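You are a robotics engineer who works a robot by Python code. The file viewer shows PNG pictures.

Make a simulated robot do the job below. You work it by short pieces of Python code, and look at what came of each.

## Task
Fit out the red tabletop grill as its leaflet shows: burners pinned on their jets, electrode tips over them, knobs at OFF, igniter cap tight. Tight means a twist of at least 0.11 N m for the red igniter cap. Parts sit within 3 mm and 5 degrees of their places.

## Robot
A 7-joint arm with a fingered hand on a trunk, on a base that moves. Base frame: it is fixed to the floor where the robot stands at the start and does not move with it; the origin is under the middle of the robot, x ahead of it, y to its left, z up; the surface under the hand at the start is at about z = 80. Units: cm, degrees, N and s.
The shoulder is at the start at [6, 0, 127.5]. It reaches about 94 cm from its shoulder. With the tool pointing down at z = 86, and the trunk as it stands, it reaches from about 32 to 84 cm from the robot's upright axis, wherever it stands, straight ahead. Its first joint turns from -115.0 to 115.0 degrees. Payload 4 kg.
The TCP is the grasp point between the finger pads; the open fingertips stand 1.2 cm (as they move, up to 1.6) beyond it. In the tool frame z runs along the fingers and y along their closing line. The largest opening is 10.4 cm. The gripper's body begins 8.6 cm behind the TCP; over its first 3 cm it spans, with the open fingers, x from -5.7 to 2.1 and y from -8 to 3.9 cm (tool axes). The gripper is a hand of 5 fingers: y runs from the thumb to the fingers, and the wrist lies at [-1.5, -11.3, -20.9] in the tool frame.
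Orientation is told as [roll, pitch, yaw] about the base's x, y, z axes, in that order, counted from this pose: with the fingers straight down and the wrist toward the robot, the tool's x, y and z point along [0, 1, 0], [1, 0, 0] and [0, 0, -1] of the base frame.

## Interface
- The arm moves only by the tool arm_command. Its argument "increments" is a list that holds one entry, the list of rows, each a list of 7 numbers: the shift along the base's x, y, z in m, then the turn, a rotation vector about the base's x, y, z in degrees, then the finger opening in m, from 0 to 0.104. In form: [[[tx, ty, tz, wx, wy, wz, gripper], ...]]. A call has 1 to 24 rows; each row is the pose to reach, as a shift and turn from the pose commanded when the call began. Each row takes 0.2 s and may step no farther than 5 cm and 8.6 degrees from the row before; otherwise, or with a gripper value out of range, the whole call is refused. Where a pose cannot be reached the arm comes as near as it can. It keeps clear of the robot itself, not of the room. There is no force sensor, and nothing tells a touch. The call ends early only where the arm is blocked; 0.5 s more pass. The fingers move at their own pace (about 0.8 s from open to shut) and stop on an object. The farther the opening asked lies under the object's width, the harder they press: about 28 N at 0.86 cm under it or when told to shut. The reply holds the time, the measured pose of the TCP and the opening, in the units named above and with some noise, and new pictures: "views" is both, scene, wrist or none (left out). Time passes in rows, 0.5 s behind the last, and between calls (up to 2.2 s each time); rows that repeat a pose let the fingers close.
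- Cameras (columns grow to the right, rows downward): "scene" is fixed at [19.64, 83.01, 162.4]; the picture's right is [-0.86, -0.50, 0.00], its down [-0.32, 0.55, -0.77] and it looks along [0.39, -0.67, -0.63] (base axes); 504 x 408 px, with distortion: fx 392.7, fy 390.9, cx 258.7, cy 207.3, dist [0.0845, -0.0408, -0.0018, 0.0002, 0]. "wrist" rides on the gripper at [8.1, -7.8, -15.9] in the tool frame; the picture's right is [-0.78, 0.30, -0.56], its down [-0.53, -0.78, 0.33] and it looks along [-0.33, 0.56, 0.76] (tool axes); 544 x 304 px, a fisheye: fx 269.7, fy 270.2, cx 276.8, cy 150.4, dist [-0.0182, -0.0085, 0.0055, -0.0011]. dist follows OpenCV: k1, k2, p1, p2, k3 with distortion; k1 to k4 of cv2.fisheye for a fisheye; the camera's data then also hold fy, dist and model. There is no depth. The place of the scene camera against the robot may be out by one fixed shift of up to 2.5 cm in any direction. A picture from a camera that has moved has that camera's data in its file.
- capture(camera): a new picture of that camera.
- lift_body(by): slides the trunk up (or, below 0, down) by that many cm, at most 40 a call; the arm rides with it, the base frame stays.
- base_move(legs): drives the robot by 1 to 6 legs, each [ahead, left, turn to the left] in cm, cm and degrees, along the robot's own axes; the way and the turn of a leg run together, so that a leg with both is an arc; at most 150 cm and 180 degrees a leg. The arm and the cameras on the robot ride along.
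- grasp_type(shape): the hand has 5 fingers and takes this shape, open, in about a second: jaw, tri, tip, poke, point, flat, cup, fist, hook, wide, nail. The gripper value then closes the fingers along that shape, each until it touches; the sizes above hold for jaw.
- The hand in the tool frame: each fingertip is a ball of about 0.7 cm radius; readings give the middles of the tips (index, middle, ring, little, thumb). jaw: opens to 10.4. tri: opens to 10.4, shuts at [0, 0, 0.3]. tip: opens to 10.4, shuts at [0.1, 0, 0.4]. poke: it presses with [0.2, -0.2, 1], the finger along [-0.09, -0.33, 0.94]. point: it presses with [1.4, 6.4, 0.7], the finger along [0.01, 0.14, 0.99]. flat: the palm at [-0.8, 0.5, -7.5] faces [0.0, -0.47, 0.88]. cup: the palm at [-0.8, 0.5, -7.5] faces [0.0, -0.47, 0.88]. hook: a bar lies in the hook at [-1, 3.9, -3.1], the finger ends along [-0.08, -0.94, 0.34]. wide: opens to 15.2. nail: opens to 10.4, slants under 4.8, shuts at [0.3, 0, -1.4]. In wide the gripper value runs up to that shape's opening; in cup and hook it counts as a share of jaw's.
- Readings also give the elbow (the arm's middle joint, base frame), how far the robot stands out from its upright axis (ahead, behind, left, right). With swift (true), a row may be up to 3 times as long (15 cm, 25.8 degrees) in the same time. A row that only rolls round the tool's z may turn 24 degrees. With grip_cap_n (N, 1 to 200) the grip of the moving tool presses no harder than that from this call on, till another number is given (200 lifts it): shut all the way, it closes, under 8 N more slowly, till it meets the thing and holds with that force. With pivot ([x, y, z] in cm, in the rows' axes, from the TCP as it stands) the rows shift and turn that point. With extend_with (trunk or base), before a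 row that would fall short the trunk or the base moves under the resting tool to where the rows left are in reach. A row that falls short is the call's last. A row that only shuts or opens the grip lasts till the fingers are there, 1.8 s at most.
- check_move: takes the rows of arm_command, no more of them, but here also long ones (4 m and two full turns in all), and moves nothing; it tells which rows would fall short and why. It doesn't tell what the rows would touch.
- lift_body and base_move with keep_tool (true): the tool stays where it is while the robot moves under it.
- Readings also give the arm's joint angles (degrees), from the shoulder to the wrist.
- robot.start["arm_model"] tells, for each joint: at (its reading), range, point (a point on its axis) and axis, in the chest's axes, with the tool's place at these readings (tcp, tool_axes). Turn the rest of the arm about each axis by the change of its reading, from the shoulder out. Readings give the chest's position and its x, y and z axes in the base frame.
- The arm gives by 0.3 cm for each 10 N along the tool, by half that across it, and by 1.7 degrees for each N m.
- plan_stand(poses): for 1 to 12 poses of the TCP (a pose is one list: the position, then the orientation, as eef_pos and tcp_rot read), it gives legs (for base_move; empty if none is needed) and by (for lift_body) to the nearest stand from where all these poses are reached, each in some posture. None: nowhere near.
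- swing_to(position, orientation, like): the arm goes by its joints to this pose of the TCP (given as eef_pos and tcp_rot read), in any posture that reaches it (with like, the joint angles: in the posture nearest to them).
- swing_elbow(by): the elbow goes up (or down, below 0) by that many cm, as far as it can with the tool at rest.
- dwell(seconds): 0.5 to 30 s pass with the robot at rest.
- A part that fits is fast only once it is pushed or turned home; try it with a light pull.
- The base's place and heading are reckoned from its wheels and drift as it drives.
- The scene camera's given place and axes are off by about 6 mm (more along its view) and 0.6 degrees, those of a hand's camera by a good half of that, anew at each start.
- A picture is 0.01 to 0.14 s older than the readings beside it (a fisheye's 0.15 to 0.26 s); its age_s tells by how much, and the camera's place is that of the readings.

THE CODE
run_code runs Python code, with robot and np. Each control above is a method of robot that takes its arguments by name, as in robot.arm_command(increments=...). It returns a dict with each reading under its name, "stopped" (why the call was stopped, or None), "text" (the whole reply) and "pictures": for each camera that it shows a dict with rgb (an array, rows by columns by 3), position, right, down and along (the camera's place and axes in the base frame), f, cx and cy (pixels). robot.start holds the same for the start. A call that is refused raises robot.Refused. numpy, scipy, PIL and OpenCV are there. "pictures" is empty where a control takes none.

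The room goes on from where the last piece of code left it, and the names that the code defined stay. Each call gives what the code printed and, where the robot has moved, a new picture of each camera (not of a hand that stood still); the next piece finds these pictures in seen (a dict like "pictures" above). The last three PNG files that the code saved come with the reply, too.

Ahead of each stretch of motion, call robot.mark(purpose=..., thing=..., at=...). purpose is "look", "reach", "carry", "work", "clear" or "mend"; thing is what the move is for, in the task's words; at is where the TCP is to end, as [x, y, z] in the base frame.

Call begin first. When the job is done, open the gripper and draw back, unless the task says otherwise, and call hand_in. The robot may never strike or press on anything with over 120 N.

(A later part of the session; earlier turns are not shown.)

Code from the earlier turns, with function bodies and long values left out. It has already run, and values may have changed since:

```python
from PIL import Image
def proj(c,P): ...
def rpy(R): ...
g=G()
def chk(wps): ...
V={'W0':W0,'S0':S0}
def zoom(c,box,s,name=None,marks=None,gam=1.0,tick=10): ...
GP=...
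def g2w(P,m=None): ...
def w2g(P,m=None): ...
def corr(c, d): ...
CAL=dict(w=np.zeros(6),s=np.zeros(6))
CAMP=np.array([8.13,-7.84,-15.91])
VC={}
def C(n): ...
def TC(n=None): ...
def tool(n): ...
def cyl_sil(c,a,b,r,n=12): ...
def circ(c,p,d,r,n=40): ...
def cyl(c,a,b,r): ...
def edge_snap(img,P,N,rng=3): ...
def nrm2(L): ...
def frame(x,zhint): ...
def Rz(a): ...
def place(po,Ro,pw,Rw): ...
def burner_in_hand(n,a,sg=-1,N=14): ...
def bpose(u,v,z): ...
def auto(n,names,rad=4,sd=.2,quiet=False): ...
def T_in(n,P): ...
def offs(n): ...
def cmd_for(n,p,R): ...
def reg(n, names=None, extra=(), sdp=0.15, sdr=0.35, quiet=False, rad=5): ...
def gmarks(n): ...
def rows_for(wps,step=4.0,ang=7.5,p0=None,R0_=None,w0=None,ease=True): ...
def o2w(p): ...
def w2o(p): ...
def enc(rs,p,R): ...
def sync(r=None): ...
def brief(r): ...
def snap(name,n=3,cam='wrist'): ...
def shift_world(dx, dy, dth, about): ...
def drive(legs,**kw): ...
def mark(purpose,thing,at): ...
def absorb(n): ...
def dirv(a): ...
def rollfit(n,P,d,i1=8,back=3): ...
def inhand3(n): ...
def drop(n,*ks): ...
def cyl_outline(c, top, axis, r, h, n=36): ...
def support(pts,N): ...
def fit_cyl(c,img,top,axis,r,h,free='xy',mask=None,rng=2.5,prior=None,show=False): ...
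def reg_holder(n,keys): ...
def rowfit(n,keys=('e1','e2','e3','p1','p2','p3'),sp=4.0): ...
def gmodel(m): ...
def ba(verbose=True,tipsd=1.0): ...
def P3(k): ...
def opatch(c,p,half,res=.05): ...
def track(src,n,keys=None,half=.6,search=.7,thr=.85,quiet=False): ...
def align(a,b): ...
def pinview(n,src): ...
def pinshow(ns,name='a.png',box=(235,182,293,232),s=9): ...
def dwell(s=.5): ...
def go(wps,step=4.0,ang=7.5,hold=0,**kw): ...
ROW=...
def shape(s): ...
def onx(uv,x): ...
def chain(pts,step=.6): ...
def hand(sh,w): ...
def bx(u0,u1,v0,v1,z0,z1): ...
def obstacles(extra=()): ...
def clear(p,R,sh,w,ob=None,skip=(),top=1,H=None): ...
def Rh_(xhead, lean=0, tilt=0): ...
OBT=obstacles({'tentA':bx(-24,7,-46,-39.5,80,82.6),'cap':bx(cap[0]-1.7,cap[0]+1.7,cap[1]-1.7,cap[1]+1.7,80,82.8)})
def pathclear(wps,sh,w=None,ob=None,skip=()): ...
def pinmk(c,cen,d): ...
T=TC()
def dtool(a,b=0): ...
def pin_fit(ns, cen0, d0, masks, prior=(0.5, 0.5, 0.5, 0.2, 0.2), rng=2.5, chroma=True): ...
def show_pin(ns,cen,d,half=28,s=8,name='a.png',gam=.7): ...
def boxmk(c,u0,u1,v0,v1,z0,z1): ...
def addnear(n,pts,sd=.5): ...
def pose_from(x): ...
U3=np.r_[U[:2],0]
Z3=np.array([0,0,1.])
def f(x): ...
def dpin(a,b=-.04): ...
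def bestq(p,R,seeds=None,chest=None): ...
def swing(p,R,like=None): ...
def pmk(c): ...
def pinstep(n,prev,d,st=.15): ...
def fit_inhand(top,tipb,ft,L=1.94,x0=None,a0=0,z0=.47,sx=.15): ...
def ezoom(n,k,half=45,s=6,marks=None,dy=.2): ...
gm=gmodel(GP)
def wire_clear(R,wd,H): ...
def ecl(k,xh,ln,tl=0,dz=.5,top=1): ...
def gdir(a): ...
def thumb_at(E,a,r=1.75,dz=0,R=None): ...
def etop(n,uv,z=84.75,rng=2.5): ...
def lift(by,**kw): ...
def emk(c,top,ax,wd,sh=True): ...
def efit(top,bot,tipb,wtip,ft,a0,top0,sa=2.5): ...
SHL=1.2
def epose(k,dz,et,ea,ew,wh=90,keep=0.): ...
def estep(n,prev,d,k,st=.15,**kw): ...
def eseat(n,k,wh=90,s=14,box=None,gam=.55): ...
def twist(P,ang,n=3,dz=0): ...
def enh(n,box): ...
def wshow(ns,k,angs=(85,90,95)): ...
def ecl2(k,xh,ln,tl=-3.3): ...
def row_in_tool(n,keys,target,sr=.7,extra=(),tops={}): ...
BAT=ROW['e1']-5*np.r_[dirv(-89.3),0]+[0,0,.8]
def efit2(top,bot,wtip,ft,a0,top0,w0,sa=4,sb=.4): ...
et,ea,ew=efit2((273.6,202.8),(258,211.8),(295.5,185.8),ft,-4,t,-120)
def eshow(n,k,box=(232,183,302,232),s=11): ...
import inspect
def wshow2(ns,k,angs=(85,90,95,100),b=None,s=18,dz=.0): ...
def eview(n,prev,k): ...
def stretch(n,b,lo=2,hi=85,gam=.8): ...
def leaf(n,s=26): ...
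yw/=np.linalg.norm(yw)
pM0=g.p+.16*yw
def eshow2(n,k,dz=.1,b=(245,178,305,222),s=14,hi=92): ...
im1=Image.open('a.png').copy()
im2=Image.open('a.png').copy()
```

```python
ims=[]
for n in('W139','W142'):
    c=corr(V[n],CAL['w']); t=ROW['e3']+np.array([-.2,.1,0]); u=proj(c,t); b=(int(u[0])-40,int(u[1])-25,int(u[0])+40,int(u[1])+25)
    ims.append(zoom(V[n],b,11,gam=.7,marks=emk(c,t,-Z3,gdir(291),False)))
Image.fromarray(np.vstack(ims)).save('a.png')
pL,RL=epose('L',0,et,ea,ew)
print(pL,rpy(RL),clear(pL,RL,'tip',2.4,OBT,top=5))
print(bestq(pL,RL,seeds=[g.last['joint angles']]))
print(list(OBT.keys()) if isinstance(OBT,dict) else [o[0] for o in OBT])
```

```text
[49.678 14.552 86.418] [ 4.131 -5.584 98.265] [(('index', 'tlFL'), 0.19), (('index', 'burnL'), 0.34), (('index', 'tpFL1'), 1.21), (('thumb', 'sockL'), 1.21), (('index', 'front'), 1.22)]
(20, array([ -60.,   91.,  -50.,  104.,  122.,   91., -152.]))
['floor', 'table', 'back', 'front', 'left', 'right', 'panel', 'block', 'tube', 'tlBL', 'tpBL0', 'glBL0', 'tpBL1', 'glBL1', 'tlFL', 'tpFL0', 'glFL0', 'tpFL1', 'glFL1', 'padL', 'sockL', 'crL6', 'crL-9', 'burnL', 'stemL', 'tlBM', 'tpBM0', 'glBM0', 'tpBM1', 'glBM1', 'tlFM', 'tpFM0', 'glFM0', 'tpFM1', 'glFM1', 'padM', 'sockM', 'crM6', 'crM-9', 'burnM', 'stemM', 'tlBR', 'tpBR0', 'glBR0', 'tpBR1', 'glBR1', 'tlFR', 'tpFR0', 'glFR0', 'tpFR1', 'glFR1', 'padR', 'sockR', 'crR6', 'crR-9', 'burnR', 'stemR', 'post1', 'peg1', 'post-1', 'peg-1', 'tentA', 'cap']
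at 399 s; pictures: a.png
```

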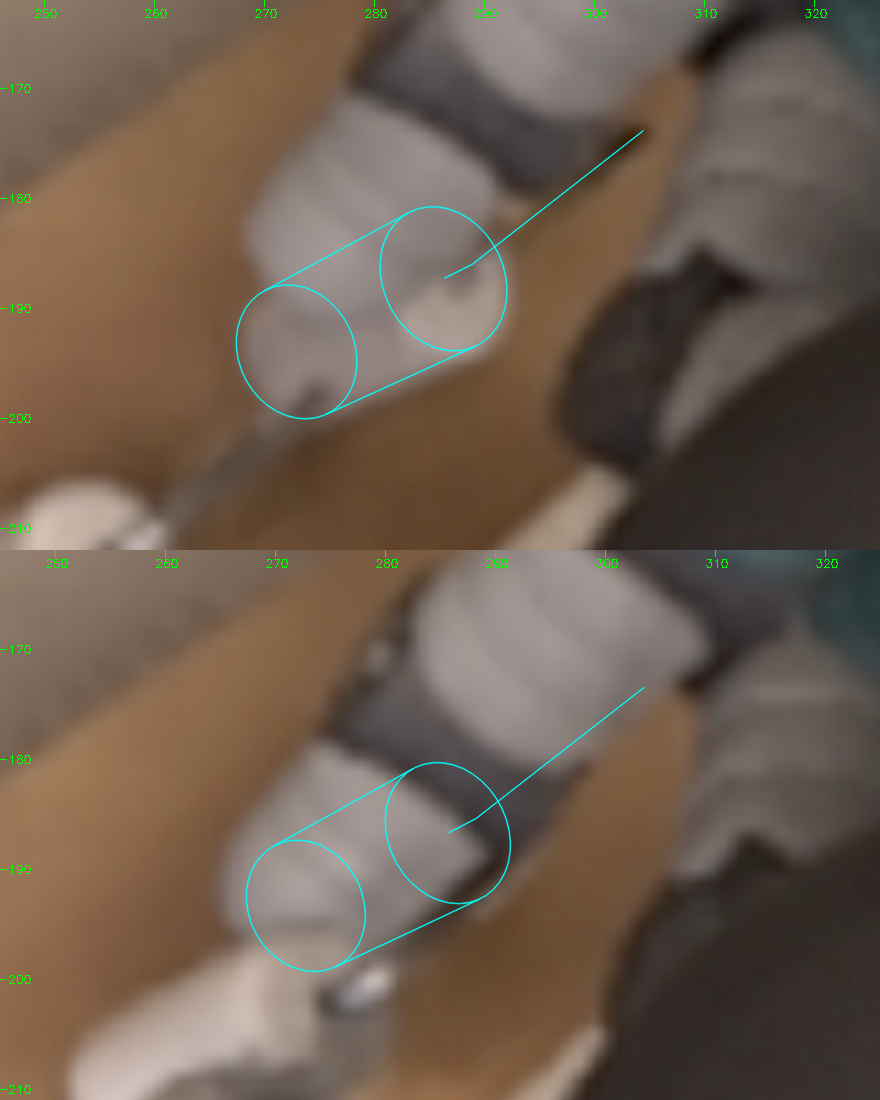

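```python
Rk=Rh_(51,-4); ph=np.array([68.57,-48.34,87.07])
def leafd(P):
    q=w2g(P); e=np.array([15.3,26.2])/np.hypot(15.3,26.2); d=np.array([q[0]-20.5,q[2]-91.6]); t=np.clip(d@e,0,30.3)
    return np.linalg.norm(np.r_[d-t*e,max(0,q[1]-19.6,-22.5-q[1])])
def camleaf(wps):
    return min(round(leafd(p+R@CAMP),1) for p,R,w in rows_for(wps,2,4))
wps=[(g.p+3*Z3,None,None),(g.p+9.5*Z3+np.array([1,0,0]),Rh_(205,0),2.8),(np.array([49,-18,97.5]),Rh_(140,0),2.8),(np.array([61,-42,94.5]),Rh_(70,-2),2.8),(ph+np.array([0,0,2.5]),Rk,2.8),(ph,Rk,2.8,1.5)]
pathclear(wps,'tip'); print(camleaf(wps)); chk(wps)
```

```text
min clear 0.63 ('index', 'tlFM') row 0 of 51
8.2
every row is in reach
fingertips at the last pose, as now bent (base frame): [[69.6, -50.0, 86.8], [67.4, -48.6, 91.8], [65.7, -49.2, 92.6], [64.7, -49.7, 93.1], [67.7, -46.6, 86.9]]
at 399 s; pictures: scene, wrist
```

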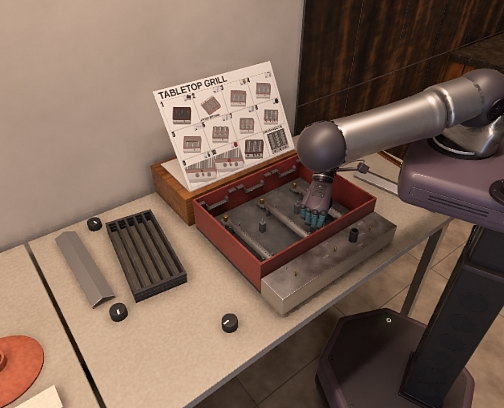

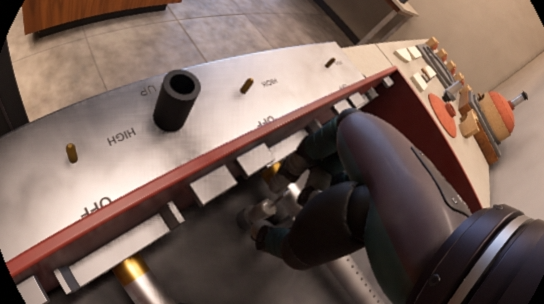

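```python
xw=g.R[:,0]*np.array([1,1,0]); xw/=np.linalg.norm(xw)
s0=g.p+.22*xw+.1*yw
wps=[(s0+.1*Z3,None,None,1),(s0+2.2*Z3,None,None,1.2),(g.p+5*Z3+np.array([.3,0,0]),None,None)]+wps[1:]
pathclear(wps,'tip')
mark('reach','electrode',ph)
go(wps,hold=1); snap('W158')
c=corr(V['W158'],CAL['w']); t=ROW['e3']+np.array([-.2,.1,0])
Image.fromarray(zoom(V['W158'],(170,150,330,290),6,gam=.7,marks=emk(c,t,-Z3,gdir(291),False)+[circ(c,ROW[k]+np.array([-.2,.1,-2.43]),Z3,.35) for k in('e1','e2')]+[circ(c,BAT+np.array([-.2,.1,0]),Z3,.7)])).save('a.png')
```

```text
min clear 0.02 ('index', 'tlFM') row 0 of 53
t 403.2 pos [ 51.47 -22.74  97.1 ] rot [ 0.6 -0.1 14.1] w 2.68 | cmd [ 51.4 -22.8  96.9] [ 0.4 -0.2 14.2] | q [-17.5, 81.7, -63.3, 127.4, 129.5, 87.8, -131.8] 
t 407.2 pos [ 68.49 -48.3   87.13] rot [  4.    0.2 -61. ] w 2.68 | cmd [ 68.57 -48.34  87.07] [  4.    0.  -60.8] | q [8.3, 87.1, -48.5, 73.5, 108.4, 19.7, -43.0]
at 407 s; pictures: scene, wrist, a.png
```

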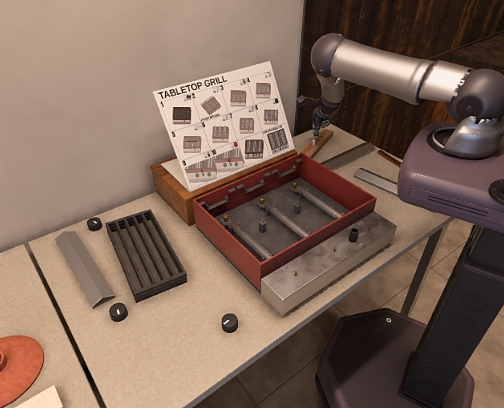

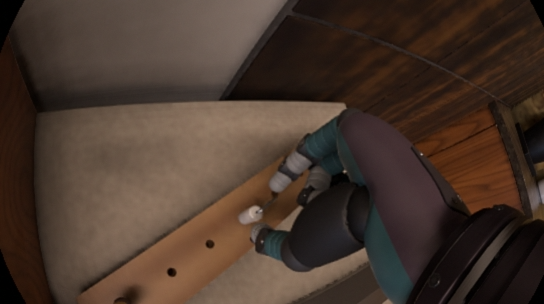

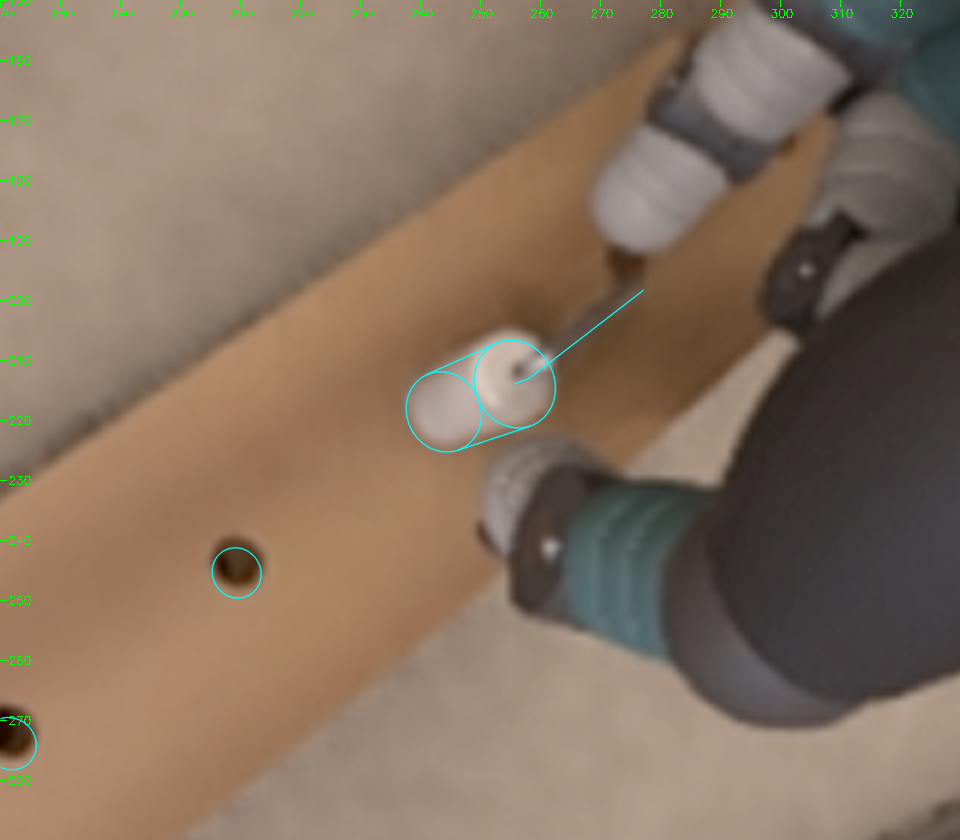

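```python
def darkc(n,uv,r=7):
    a=V[n]['rgb'].astype(float).sum(2); x,y=int(round(uv[0])),int(round(uv[1])); s=a[y-r:y+r+1,x-r:x+r+1]; th=(np.median(np.r_[s[0],s[-1],s[:,0],s[:,-1]])); w=np.clip((th*.85-s)/(th*.3),0,1)
    Y,X=np.mgrid[y-r:y+r+1,x-r:x+r+1]; return np.array([(w*X).sum(),(w*Y).sum()])/w.sum()
h2=darkc('W158',(209.5,243.5)); h1=darkc('W158',(171.5,272)); print(h1,h2)
ex=[(ROW['e1']-2.43*Z3,h1),(ROW['e2']-2.43*Z3,h2)]
t3,x3=row_in_tool('W158',['e3'],'e3',extra=ex,tops={'e3':(255.2,212.3)})
# reference: second pick
for n,tp in(('W139',None),('W140',None)):
    c=corr(V[n],CAL['w']); print(n,proj(c,ROW['e2']+np.array([-.2,.1,0])))
Image.fromarray(np.hstack([zoom(V[n],(232,183,302,238),7,gam=.7) for n in('W139','W140')])).save('a.png')
Image.fromarray(np.hstack([zoom(V[n],(232,183,302,238),7,gam=.7) for n in('W158','W141')])).save('b.png')
```

```text
[171.199 271.802] [209.417 243.605]
W158 [[256.1 212.6]] row shift [-0.12  0.02  0.02 -0.49] res [-0.1 -0.1  0.1 -0.  -0.   0.1  0.1 -0.3] top in tool [-0.12 -0.09  2.48]
W139 [254.9   212.868]
W140 [272.632 207.177]
at 407 s; pictures: a.png, b.png
```

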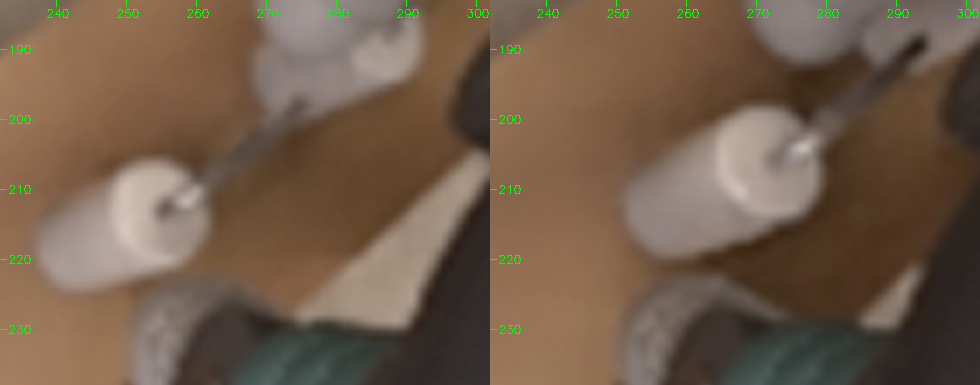

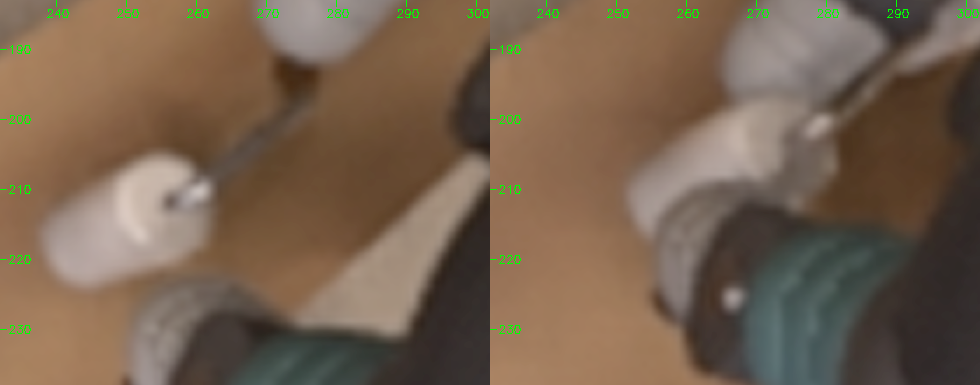

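```python
tgt=np.array([.04,-.05,-.17])
d=g.R@(t3-tgt); print(d)
mark('reach','electrode',g.p+d)
go([(g.p+d+np.array([-.03,.03,0]),None,None,1.0)],hold=1); snap('W159')
c=corr(V['W159'],CAL['w']); 
Image.fromarray(np.hstack([zoom(V[n],(232,183,302,238),7,gam=.7) for n in('W159','W140')])).save('a.png')
h2=darkc('W159',proj(c,ROW['e2']+np.array([-.12,.02,-2.43]))); h1=darkc('W159',proj(c,ROW['e1']+np.array([-.06,.02,-2.43]))); print(h1,h2)
t3b,x3=row_in_tool('W159',['e3'],'e3',extra=[(ROW['e1']-2.43*Z3,h1),(ROW['e2']-2.43*Z3,h2)],tops={'e3':(272,206)})
```

```text
[ 0.003  0.052 -2.654]
t 408.5 pos [ 68.6  -48.19  84.57] rot [  4.    0.3 -61. ] w 2.68 | cmd [ 68.54 -48.26  84.42] [  4.    0.  -60.8] | q [9.0, 90.4, -47.7, 70.9, 111.5, 18.6, -44.7] 
[178.025 272.174] [220.133 240.429]
W159 [[272.3 205.5]] row shift [-0.26  0.08 -0.12 -0.46] res [ 0.1 -0.3 -0.1  0.1  0.1  0.1 -0.4 -0.3] top in tool [-0.01  0.01 -0.02]
at 409 s; pictures: scene, wrist, a.png
```

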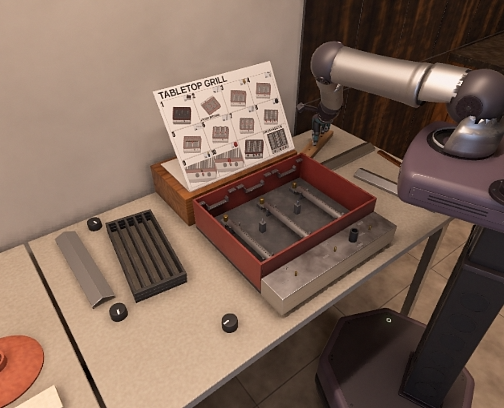

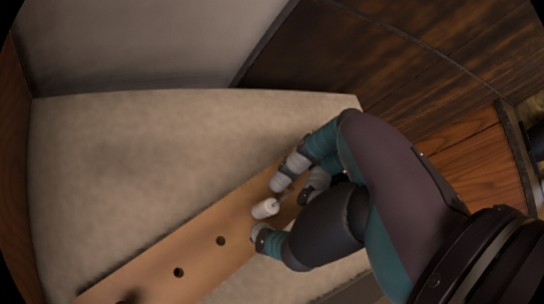

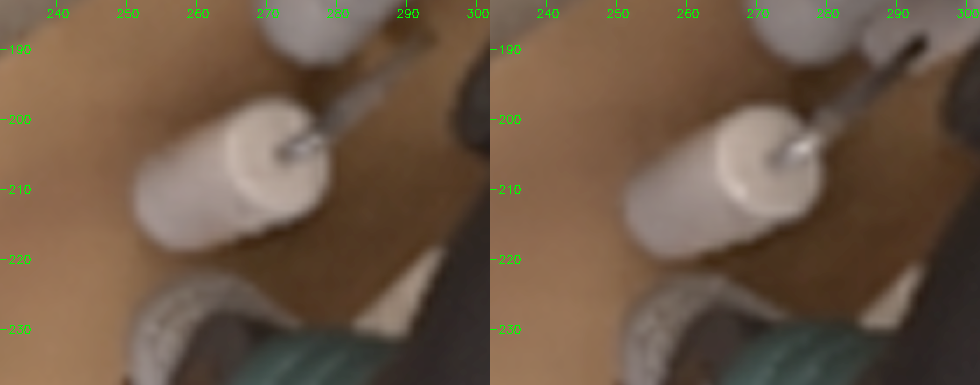

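```python
go([(None,None,0)],grip_cap_n=3.5); print(np.array(g.last['fingertips'])[[0,4]].tolist())
snap('W160')
im=zoom(V['W160'],(232,183,302,238),7,gam=.7)
if 0.6<g.last['width']<1.4 or abs(np.linalg.norm(np.subtract(*np.array(g.last['fingertips'])[[0,4]]))-2.3)<.15:
    mark('carry','electrode',g.p+3.2*Z3)
    go([(g.p+3.2*Z3,None,None,.8)],hold=1); snap('W161',3); print(np.array(g.last['fingertips'])[[0,4]].tolist())
    Image.fromarray(np.vstack([np.hstack([im,zoom(V['W141'],(232,183,302,238),7,gam=.7)]),np.hstack([zoom(V[n],(232,183,302,238),7,gam=.7,marks=None) for n in('W161','W142')])])).save('a.png')
else: Image.fromarray(im).save('a.png')
```

```text
t 410.2 pos [ 68.6  -48.2   84.57] rot [  4.    0.2 -61. ] w 0.84 | cmd [ 68.54 -48.26  84.42] [  4.    0.  -60.8] | q [9.0, 90.4, -47.8, 70.9, 111.7, 18.6, -44.8] 
[[0.08, 0.95, 0.37], [0.03, -1.46, 0.35]]
t 411.7 pos [ 68.69 -48.28  87.8 ] rot [  4.    0.3 -61. ] w 0.84 | cmd [ 68.54 -48.26  87.62] [  4.    0.  -60.8] | q [7.8, 86.9, -49.3, 74.0, 108.1, 20.4, -42.4] 
[[0.08, 0.95, 0.37], [0.03, -1.46, 0.35]]
at 412 s; pictures: scene, wrist, a.png
```

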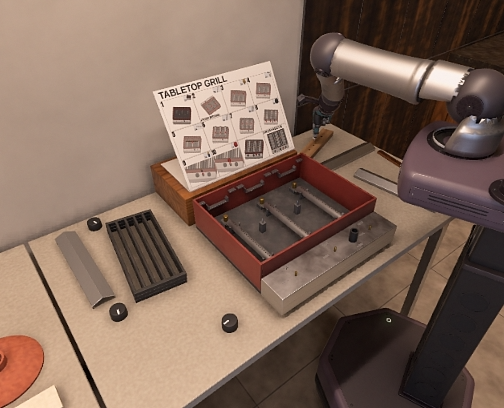

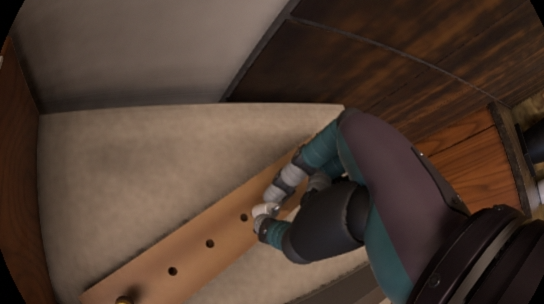

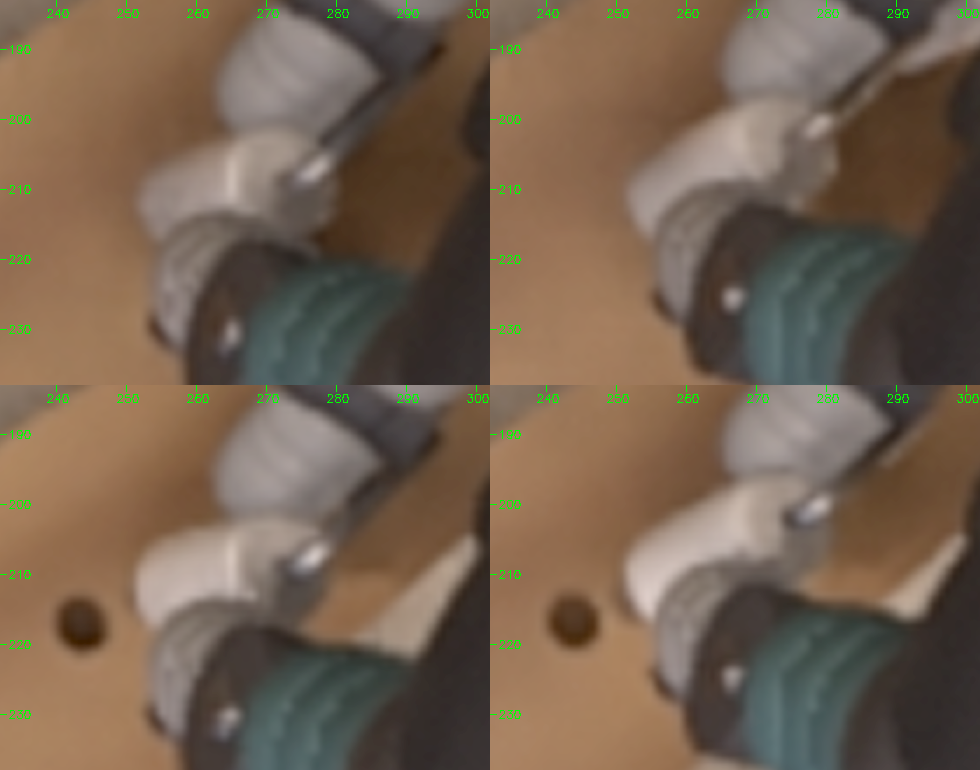

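```python
print(et,ea,ew)
b=(243,183,301,225)
Image.fromarray(np.vstack([zoom(stretch('W161',b,lo=1,hi=99.5,gam=1),b,15,tick=5),zoom(stretch('W142',b,lo=1,hi=99.5,gam=1),b,15,tick=5,marks=emk(T,et,ea,ew))])).save('a.png')
```

```text
[ 0.039  0.186 -0.161] [-0.072 -0.097  0.993] [-0.506  0.861  0.048]
at 412 s; pictures: a.png
```

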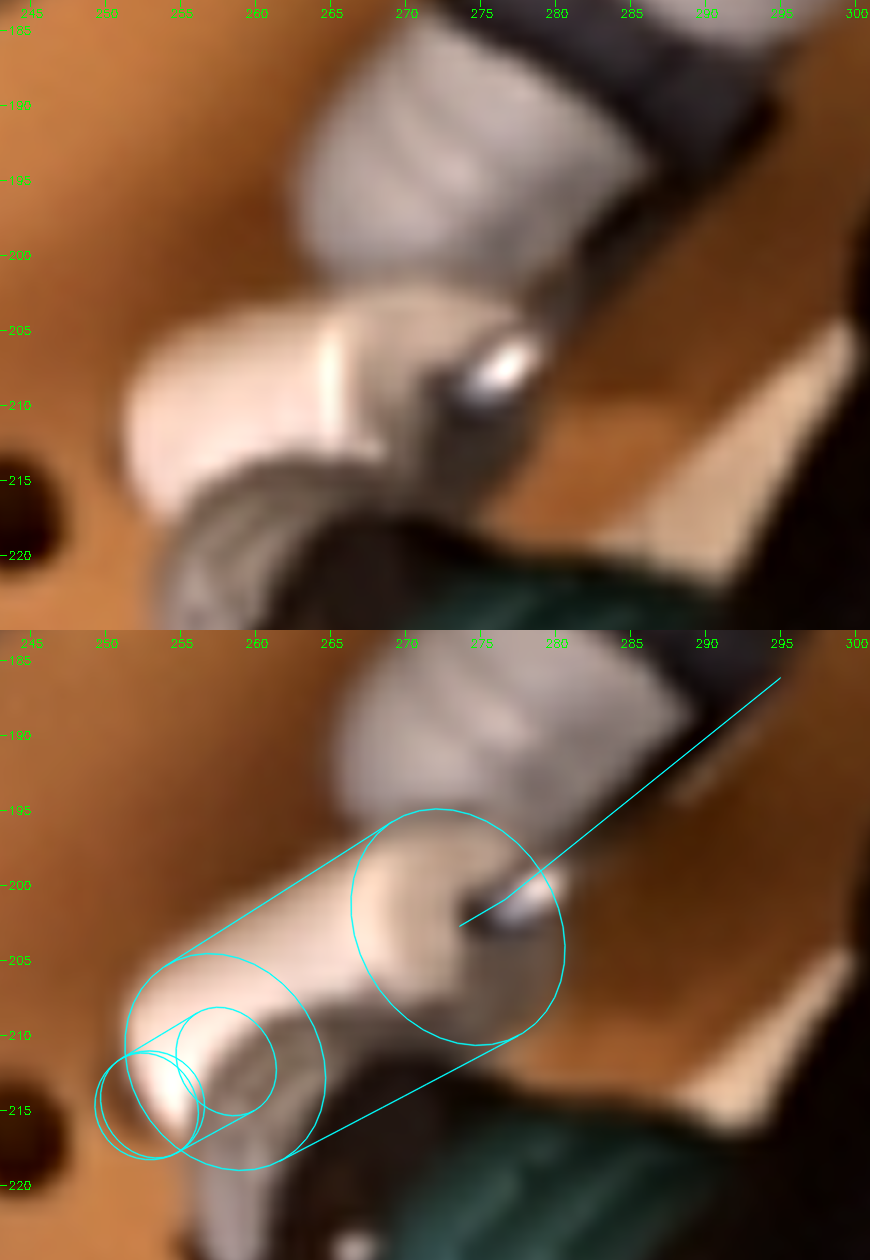

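```python
ft=np.array(g.last['fingertips'])
et3,ea3,ew3=efit2(np.array([271.6,209.7]),np.array([258.0,211.3]),np.array([294.3,190.4]),ft,-4,np.array([0.,-.3,-.05]),-120)
print(et3,ea3,ew3)
Image.fromarray(zoom(stretch('W161',b,lo=1,hi=99.5,gam=1),b,15,tick=5,marks=emk(T,et3,ea3,ew3))).save('a.png')
pL,RL=epose('L',0,et3,ea3,ew3)
print(pL,rpy(RL),clear(pL,RL,'tip',2.4,OBT,top=5),clear(pL,RL,'tip',1.0,OBT,top=5))
print(bestq(pL,RL,seeds=[[-60,91,-50,104,122,91,-152]]))
```

```text
[  -0.03   -0.33   -0.06   -2.9     0.15 -114.63] [-0.4 -0.1 -0.1  0.   0.4 -0.3 -0.2 -1.1 -0.2  0.3]
[-0.031 -0.333 -0.064] [-0.05   0.145  0.988] [-0.41   0.899 -0.153]
[49.577 15.034 86.489] [ 2.901  8.344 92.804] [(('index', 'burnL'), -0.35), (('index', 'tlFL'), -0.13), (('index', 'front'), 0.48), (('index', 'sockL'), 1.14), (('middle', 'tlFL'), 1.38)] [(('index', 'tlFL'), 0.11), (('index', 'burnL'), 0.14), (('index', 'front'), 0.53), (('index', 'sockL'), 1.01), (('middle', 'tlFL'), 1.38)]
(33, array([ -75.,   93.,  -58.,  107.,  124.,   82., -136.]))
at 412 s; pictures: a.png
```

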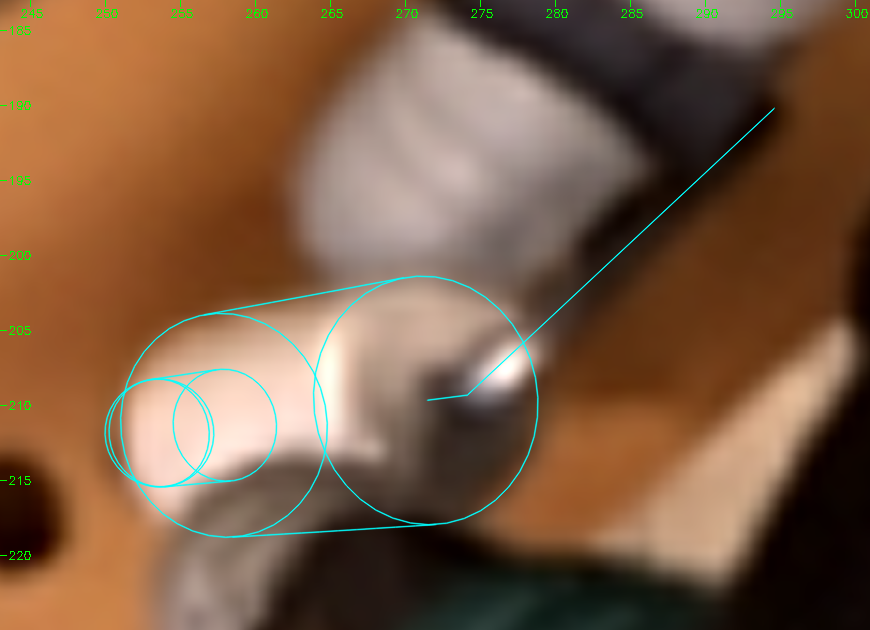

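```python
et,ea,ew=et3,ea3,ew3
pL,RL=epose('L',0,et,ea,ew); oc=np.array([.05,-.15,-.15])
ph=pL+oc+2.9*Z3
wps=[(g.p+np.array([-1,.5,4]),None,None),(np.array([61,-41,98.5]),Rh_(72,-2),None),(np.array([51,-17,99]),Rh_(135,0),None),(np.array([50,8,98.5]),Rh_(195,-2,4),None),(pL+oc+9.5*Z3+.8*U3,RL,None),(ph+1.5*Z3+.2*U3,RL,None,2.5),(ph,RL,None,1.2)]
pathclear(wps,'tip',1.0); print(camleaf(wps)); r=chk(wps)
print(min((w2g(p+R@(et+3.6*ea))[2],tuple(w2g(p+R@(et+3.6*ea)).round(1))) for p,R,w in rows_for(wps,1,3) if -22.5<w2g(p)[1]<-19))
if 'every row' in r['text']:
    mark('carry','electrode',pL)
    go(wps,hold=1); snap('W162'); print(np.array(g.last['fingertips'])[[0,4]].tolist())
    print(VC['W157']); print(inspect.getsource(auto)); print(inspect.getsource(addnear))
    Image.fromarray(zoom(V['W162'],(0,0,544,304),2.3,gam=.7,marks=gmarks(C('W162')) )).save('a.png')
```

```text
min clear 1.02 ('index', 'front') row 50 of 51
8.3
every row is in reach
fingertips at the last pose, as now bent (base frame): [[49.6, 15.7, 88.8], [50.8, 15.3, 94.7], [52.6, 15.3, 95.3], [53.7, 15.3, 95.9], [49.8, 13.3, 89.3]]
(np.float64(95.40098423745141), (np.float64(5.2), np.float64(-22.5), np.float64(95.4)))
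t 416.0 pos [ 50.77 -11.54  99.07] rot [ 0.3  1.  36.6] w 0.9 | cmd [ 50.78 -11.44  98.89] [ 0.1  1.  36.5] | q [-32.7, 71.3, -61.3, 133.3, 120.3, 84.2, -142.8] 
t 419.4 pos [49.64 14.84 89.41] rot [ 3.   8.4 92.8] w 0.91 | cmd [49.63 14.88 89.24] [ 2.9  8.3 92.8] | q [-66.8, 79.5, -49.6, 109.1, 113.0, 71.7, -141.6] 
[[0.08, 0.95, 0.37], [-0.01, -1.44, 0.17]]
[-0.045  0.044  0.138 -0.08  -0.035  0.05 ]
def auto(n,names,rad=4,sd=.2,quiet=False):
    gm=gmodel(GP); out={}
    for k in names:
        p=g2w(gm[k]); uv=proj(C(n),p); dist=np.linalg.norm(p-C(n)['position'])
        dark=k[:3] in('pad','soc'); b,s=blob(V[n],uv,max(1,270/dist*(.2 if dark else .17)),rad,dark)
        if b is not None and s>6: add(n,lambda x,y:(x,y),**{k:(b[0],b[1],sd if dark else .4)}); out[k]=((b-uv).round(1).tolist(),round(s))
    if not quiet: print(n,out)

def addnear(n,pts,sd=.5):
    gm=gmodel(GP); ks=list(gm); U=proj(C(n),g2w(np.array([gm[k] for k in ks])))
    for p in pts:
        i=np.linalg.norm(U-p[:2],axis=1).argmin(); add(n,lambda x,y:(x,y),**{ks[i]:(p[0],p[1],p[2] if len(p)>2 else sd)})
at 419 s; pictures: scene, wrist, a.png
```

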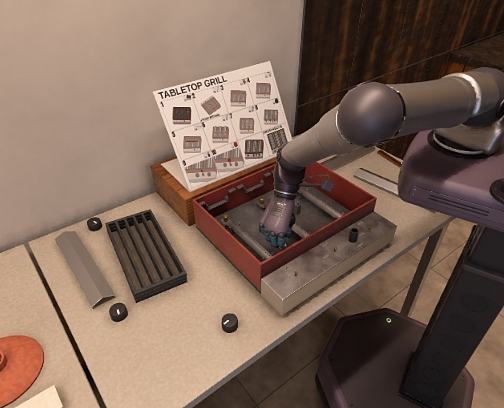

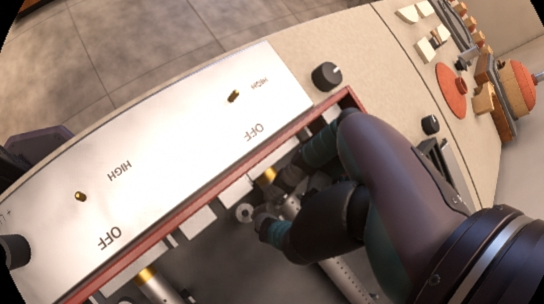

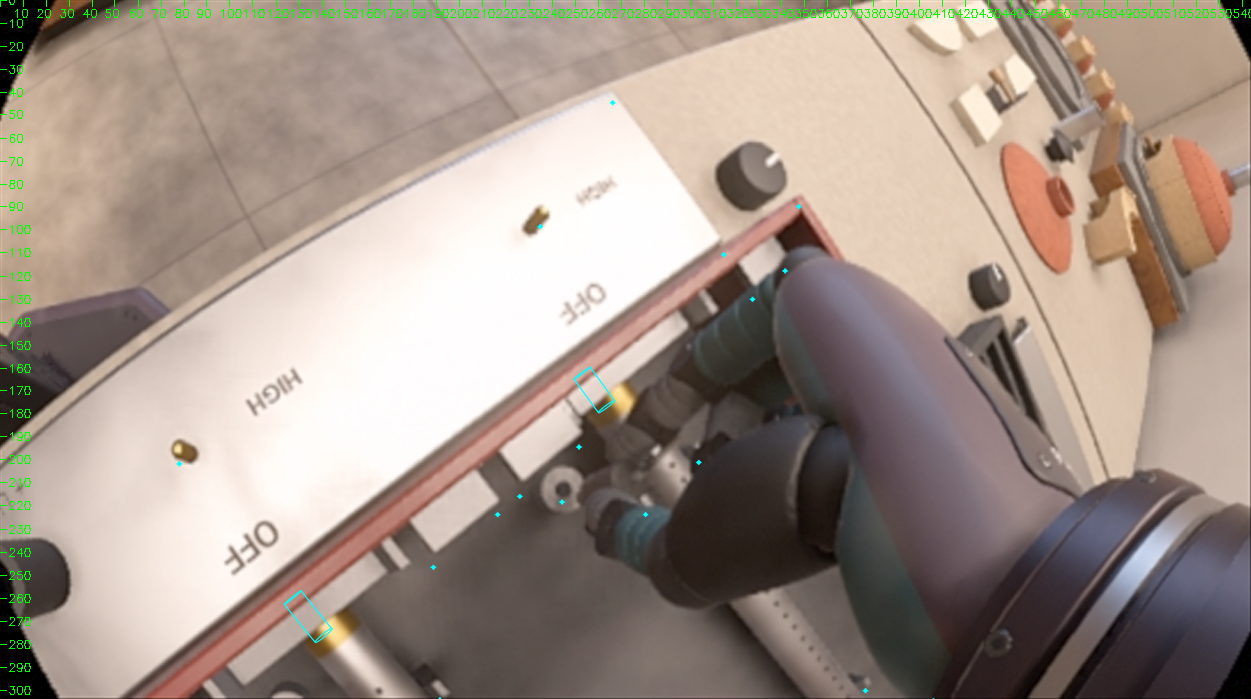

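```python
gmm=gmodel(GP); c=C('W162')
for k in gmm:
    u=proj(c,g2w(gmm[k]))
    if 0<u[0]<400 and 0<u[1]<304: print(k,u.round(1),end='; ')
Image.fromarray(zoom(V['W162'],(160,165,300,250),8,gam=.8,tick=5)).save('a.png')
Image.fromarray(np.hstack([zoom(V['W162'],bb,9,gam=1,tick=5) for bb in((65,180,95,210),(220,80,250,110),(252,28,282,58),(333,75,363,105))])).save('b.png')
```

```text
sockL [245.7 213. ]; stemL [236.6  92.3]; fLl [305.2 195.8]; rLl [377.5 296.2]; fLr [282.1 218.5]; stemM [ 78.3 195.5]; fMl [192.2 299.7]; rimFL [348.8  84.2]; panFL [267.7  39.5]; panBL [316.  105.5]; gFL0 [342.9 112.2]; gFL1 [328.9 124.2]; gFL2 [253.9 187.7]; gFL3 [228.  209.2]; gFM0 [218.4 217.2]; gFM1 [190.1 240.3];
at 419 s; pictures: a.png, b.png
```

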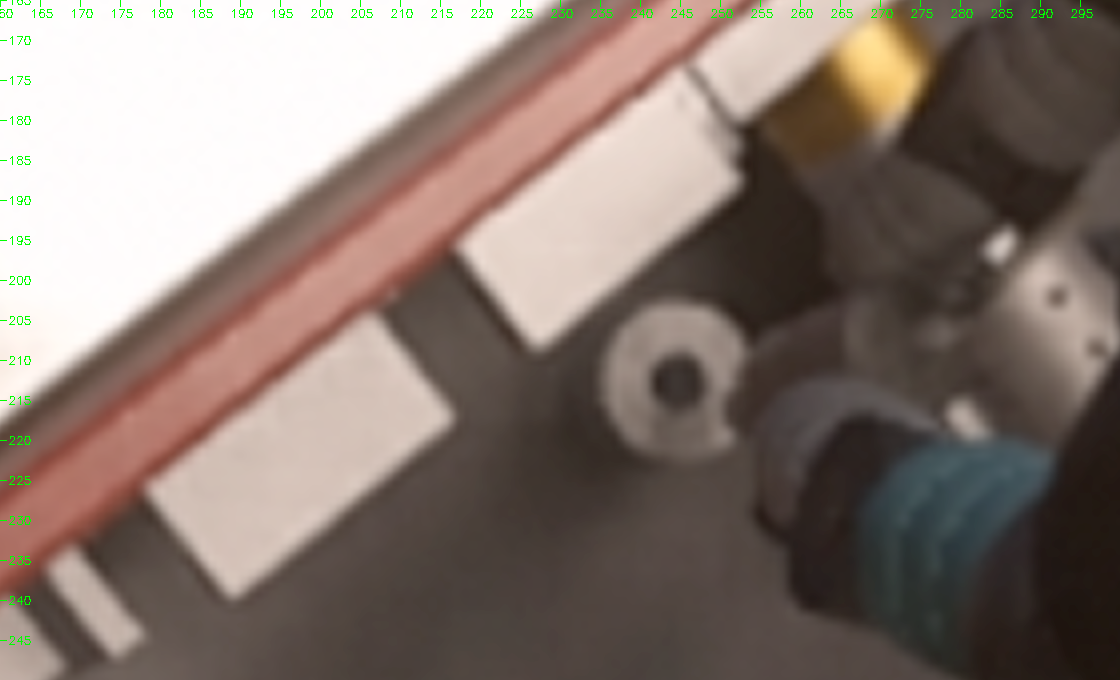

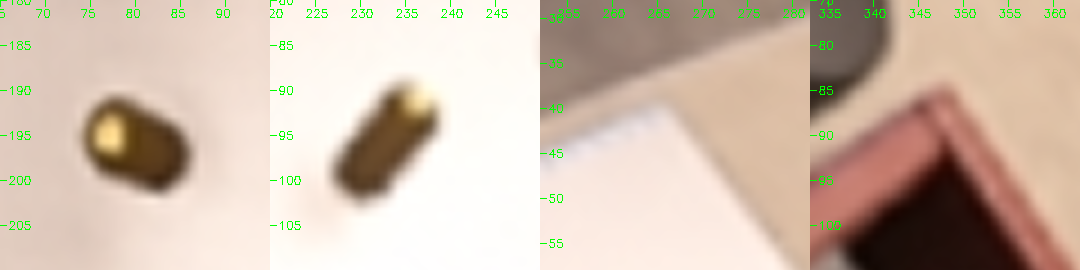

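```python
addnear('W162',[(244.6,212.7,.2),(252.9,187.5,.3),(227.2,209.3,.3),(217,217.1,.3),(189,240.2,.3),(78,194.8,.6),(235.6,92.3,.6),(266.5,39,.8),(348,84.2,.6)])
reg('W162'); p,R=tool('W162'); print('tip',w2g(p+R@(et+(2.4+SHL)*ea))-gm['sockL'],'axis',w2g(p+R@ea)-w2g(p))
b=(232,183,302,232)
Image.fromarray(np.vstack([zoom(stretch('W162',b,hi=93),b,12,marks=m) for m in(None,emk(T,et,ea,ew)+[circ(C('W162'),g2w(gm['sockL']),Z3,r_) for r_ in(.35,.9)])])).save('a.png')
```

```text
W162 reg [ 0.03 -0.04 -0.01 -0.13  0.14 -0.08] res {'sockL': [0.0, 0.0], 'gFL2': [-0.1, 0.1], 'gFL3': [-0.3, -0.2], 'gFM0': [0.3, -0.0], 'gFM1': [0.1, -0.1], 'stemM': [-0.5, 0.5], 'stemL': [0.1, -0.1], 'panFL': [0.5, 0.3], 'rimFL': [-0.0, 0.0]} offs [ 0.09 -0.14 -0.26] [0.06 0.3  0.06]
tip [-0.01  -0.021  1.809] axis [ 0.005  0.001 -1.   ]
at 419 s; pictures: a.png
```

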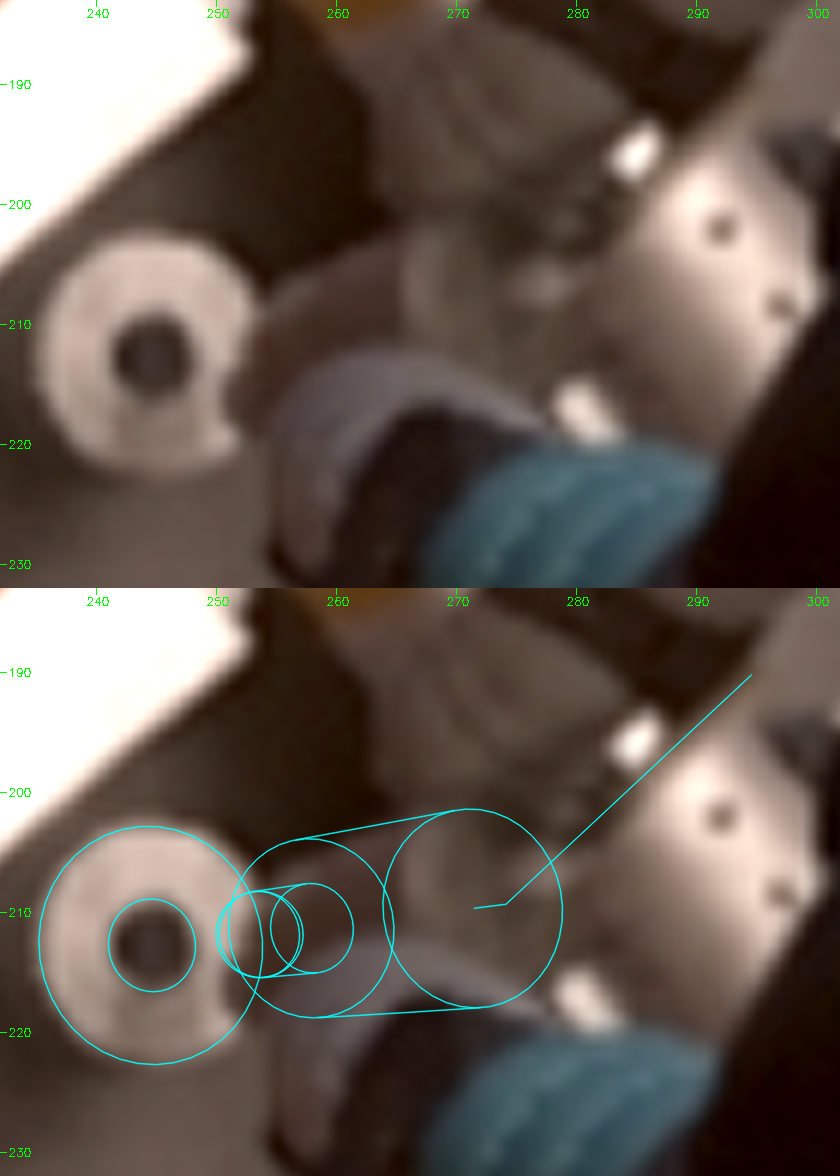

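```python
snap('W162b',5); VC['W162b']=VC['W162'].copy(); track('W162','W162b',quiet=True); reg('W162b')
ft=np.array(g.last['fingertips'])
et,ea,ew=efit2(np.array([272.5,208.8]),np.array([258.7,213.4]),np.array([294.0,188.4]),ft,-4,et3,-115)
b=(240,183,300,227)
Image.fromarray(np.vstack([zoom(stretch('W162b',b,lo=3,hi=80),b,14,tick=5,marks=m) for m in(None,emk(T,et,ea,ew))])).save('a.png')
```

```text
W162b reg [ 0.03 -0.04 -0.02 -0.12  0.15 -0.09] res {'sockL': [0.0, 0.0], 'gFL2': [-0.1, 0.1], 'gFL3': [-0.3, -0.2], 'gFM0': [0.2, -0.0], 'gFM1': [0.1, -0.1], 'stemM': [-0.4, 0.4], 'stemL': [0.2, -0.2], 'panFL': [0.4, 0.3], 'rimFL': [-0.0, 0.0]} offs [ 0.09 -0.14 -0.26] [0.06 0.3  0.06]
[  -0.06   -0.26   -0.11   -4.83    0.06 -113.16] [-0.3 -0.1 -0.1 -0.1 -0.1  0.1  0.1 -1.2 -0.5 -0.2]
at 419 s; pictures: a.png
```

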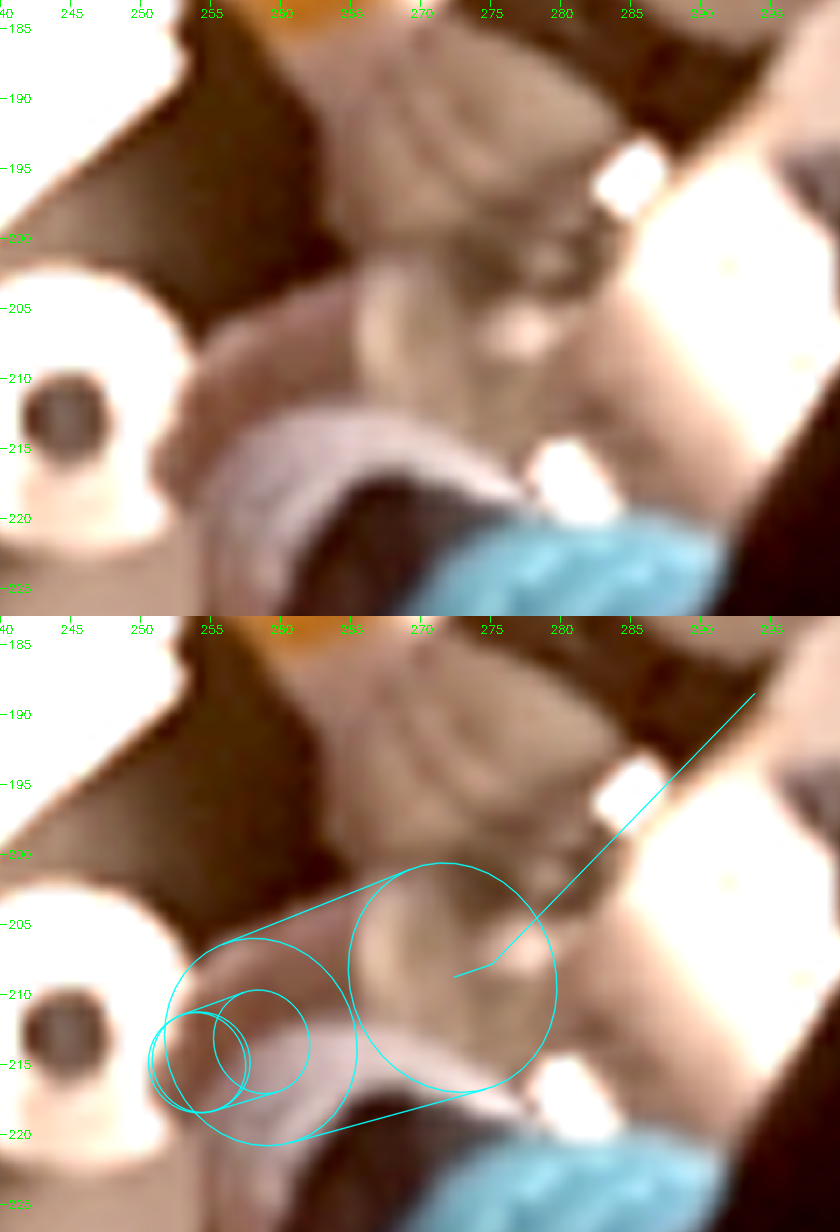

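```python
et,ea,ew=efit2(np.array([272.7,208.6]),np.array([259.1,214.3]),np.array([292.8,187.4]),ft,-5,et,-113)
print('shank px',proj(T,et+3.3*ea),'tilt',np.degrees(np.arcsin(ea[1])))
pL,RL=epose('L',SHL+.3,et,ea,ew); print(pL,rpy(RL),clear(pL-1.5*Z3,RL,'tip',1.0,OBT,top=4))
pc,Rc=cmd_for('W162b',pL,RL) if cmd_for.__code__.co_argcount>=3 else (None,None)
print(pc,rpy(Rc))
```

```text
[  -0.05   -0.25   -0.14   -6.03    0.02 -110.8 ] [-0.3 -0.  -0.1 -0.   0.1 -0.1  0.1 -1.3 -0.4 -0.3]
shank px [254.628 216.133] tilt 1.4299218326898795
[49.567 14.963 87.96 ] [ 6.029  1.43  88.969] [(('index', 'burnL'), 0.33), (('index', 'tlFL'), 0.53), (('index', 'sockL'), 1.13), (('thumb', 'sockL'), 1.27)]
[49.652 14.825 87.7  ] [ 6.332  1.38  89.038]
at 419 s; pictures: none, as the robot has not moved
```

```python
mark('carry','electrode',pc)
go([(pc,Rc,None,.6)],hold=1); snap('W163',3); VC['W163']=VC['W162'].copy(); track('W162','W163',quiet=True); reg('W163')
print(np.array(g.last['fingertips'])[[0,4]].tolist())
def eshow3(n,k,b=(240,183,300,229),hi=90):
    p,R=tool(n); print('tip',(w2g(p+R@(et+(2.4+SHL)*ea))-gm['sock'+k]).round(2),'axis',(w2g(p+R@ea)-w2g(p)).round(2))
    Image.fromarray(np.vstack([zoom(stretch(n,b,lo=3,hi=hi),b,13,tick=5,marks=m) for m in(None,emk(T,et,ea,ew)+[circ(C(n),g2w(gm['sock'+k]),Z3,r_) for r_ in(.35,.9)])])).save('a.png')
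eshow3('W163','L')
```

```text
t 420.8 pos [49.77 14.83 87.93] rot [ 6.5  1.5 88.9] w 0.91 | cmd [49.65 14.82 87.7 ] [ 6.3  1.4 89. ] | q [-60.0, 81.6, -45.5, 107.2, 116.2, 76.6, -143.6] 
W163 reg [ 0.04 -0.21 -0.01  0.01 -0.2  -0.18] res {'gFL2': [0.1, -0.5], 'gFL3': [-0.2, 0.1], 'gFM0': [0.3, 0.0], 'gFM1': [-0.1, 0.1], 'stemM': [-0.1, -0.3], 'stemL': [-0.1, 0.5], 'rimFL': [-0.3, 0.2]} offs [ 0.09 -0.26 -0.21] [ 0.2  -0.1  -0.16]
[[0.08, 0.95, 0.37], [-0.01, -1.44, 0.17]]
tip [-0.07  0.09  0.25] axis [-0.01 -0.01 -1.  ]
at 421 s; pictures: scene, wrist, a.png
```

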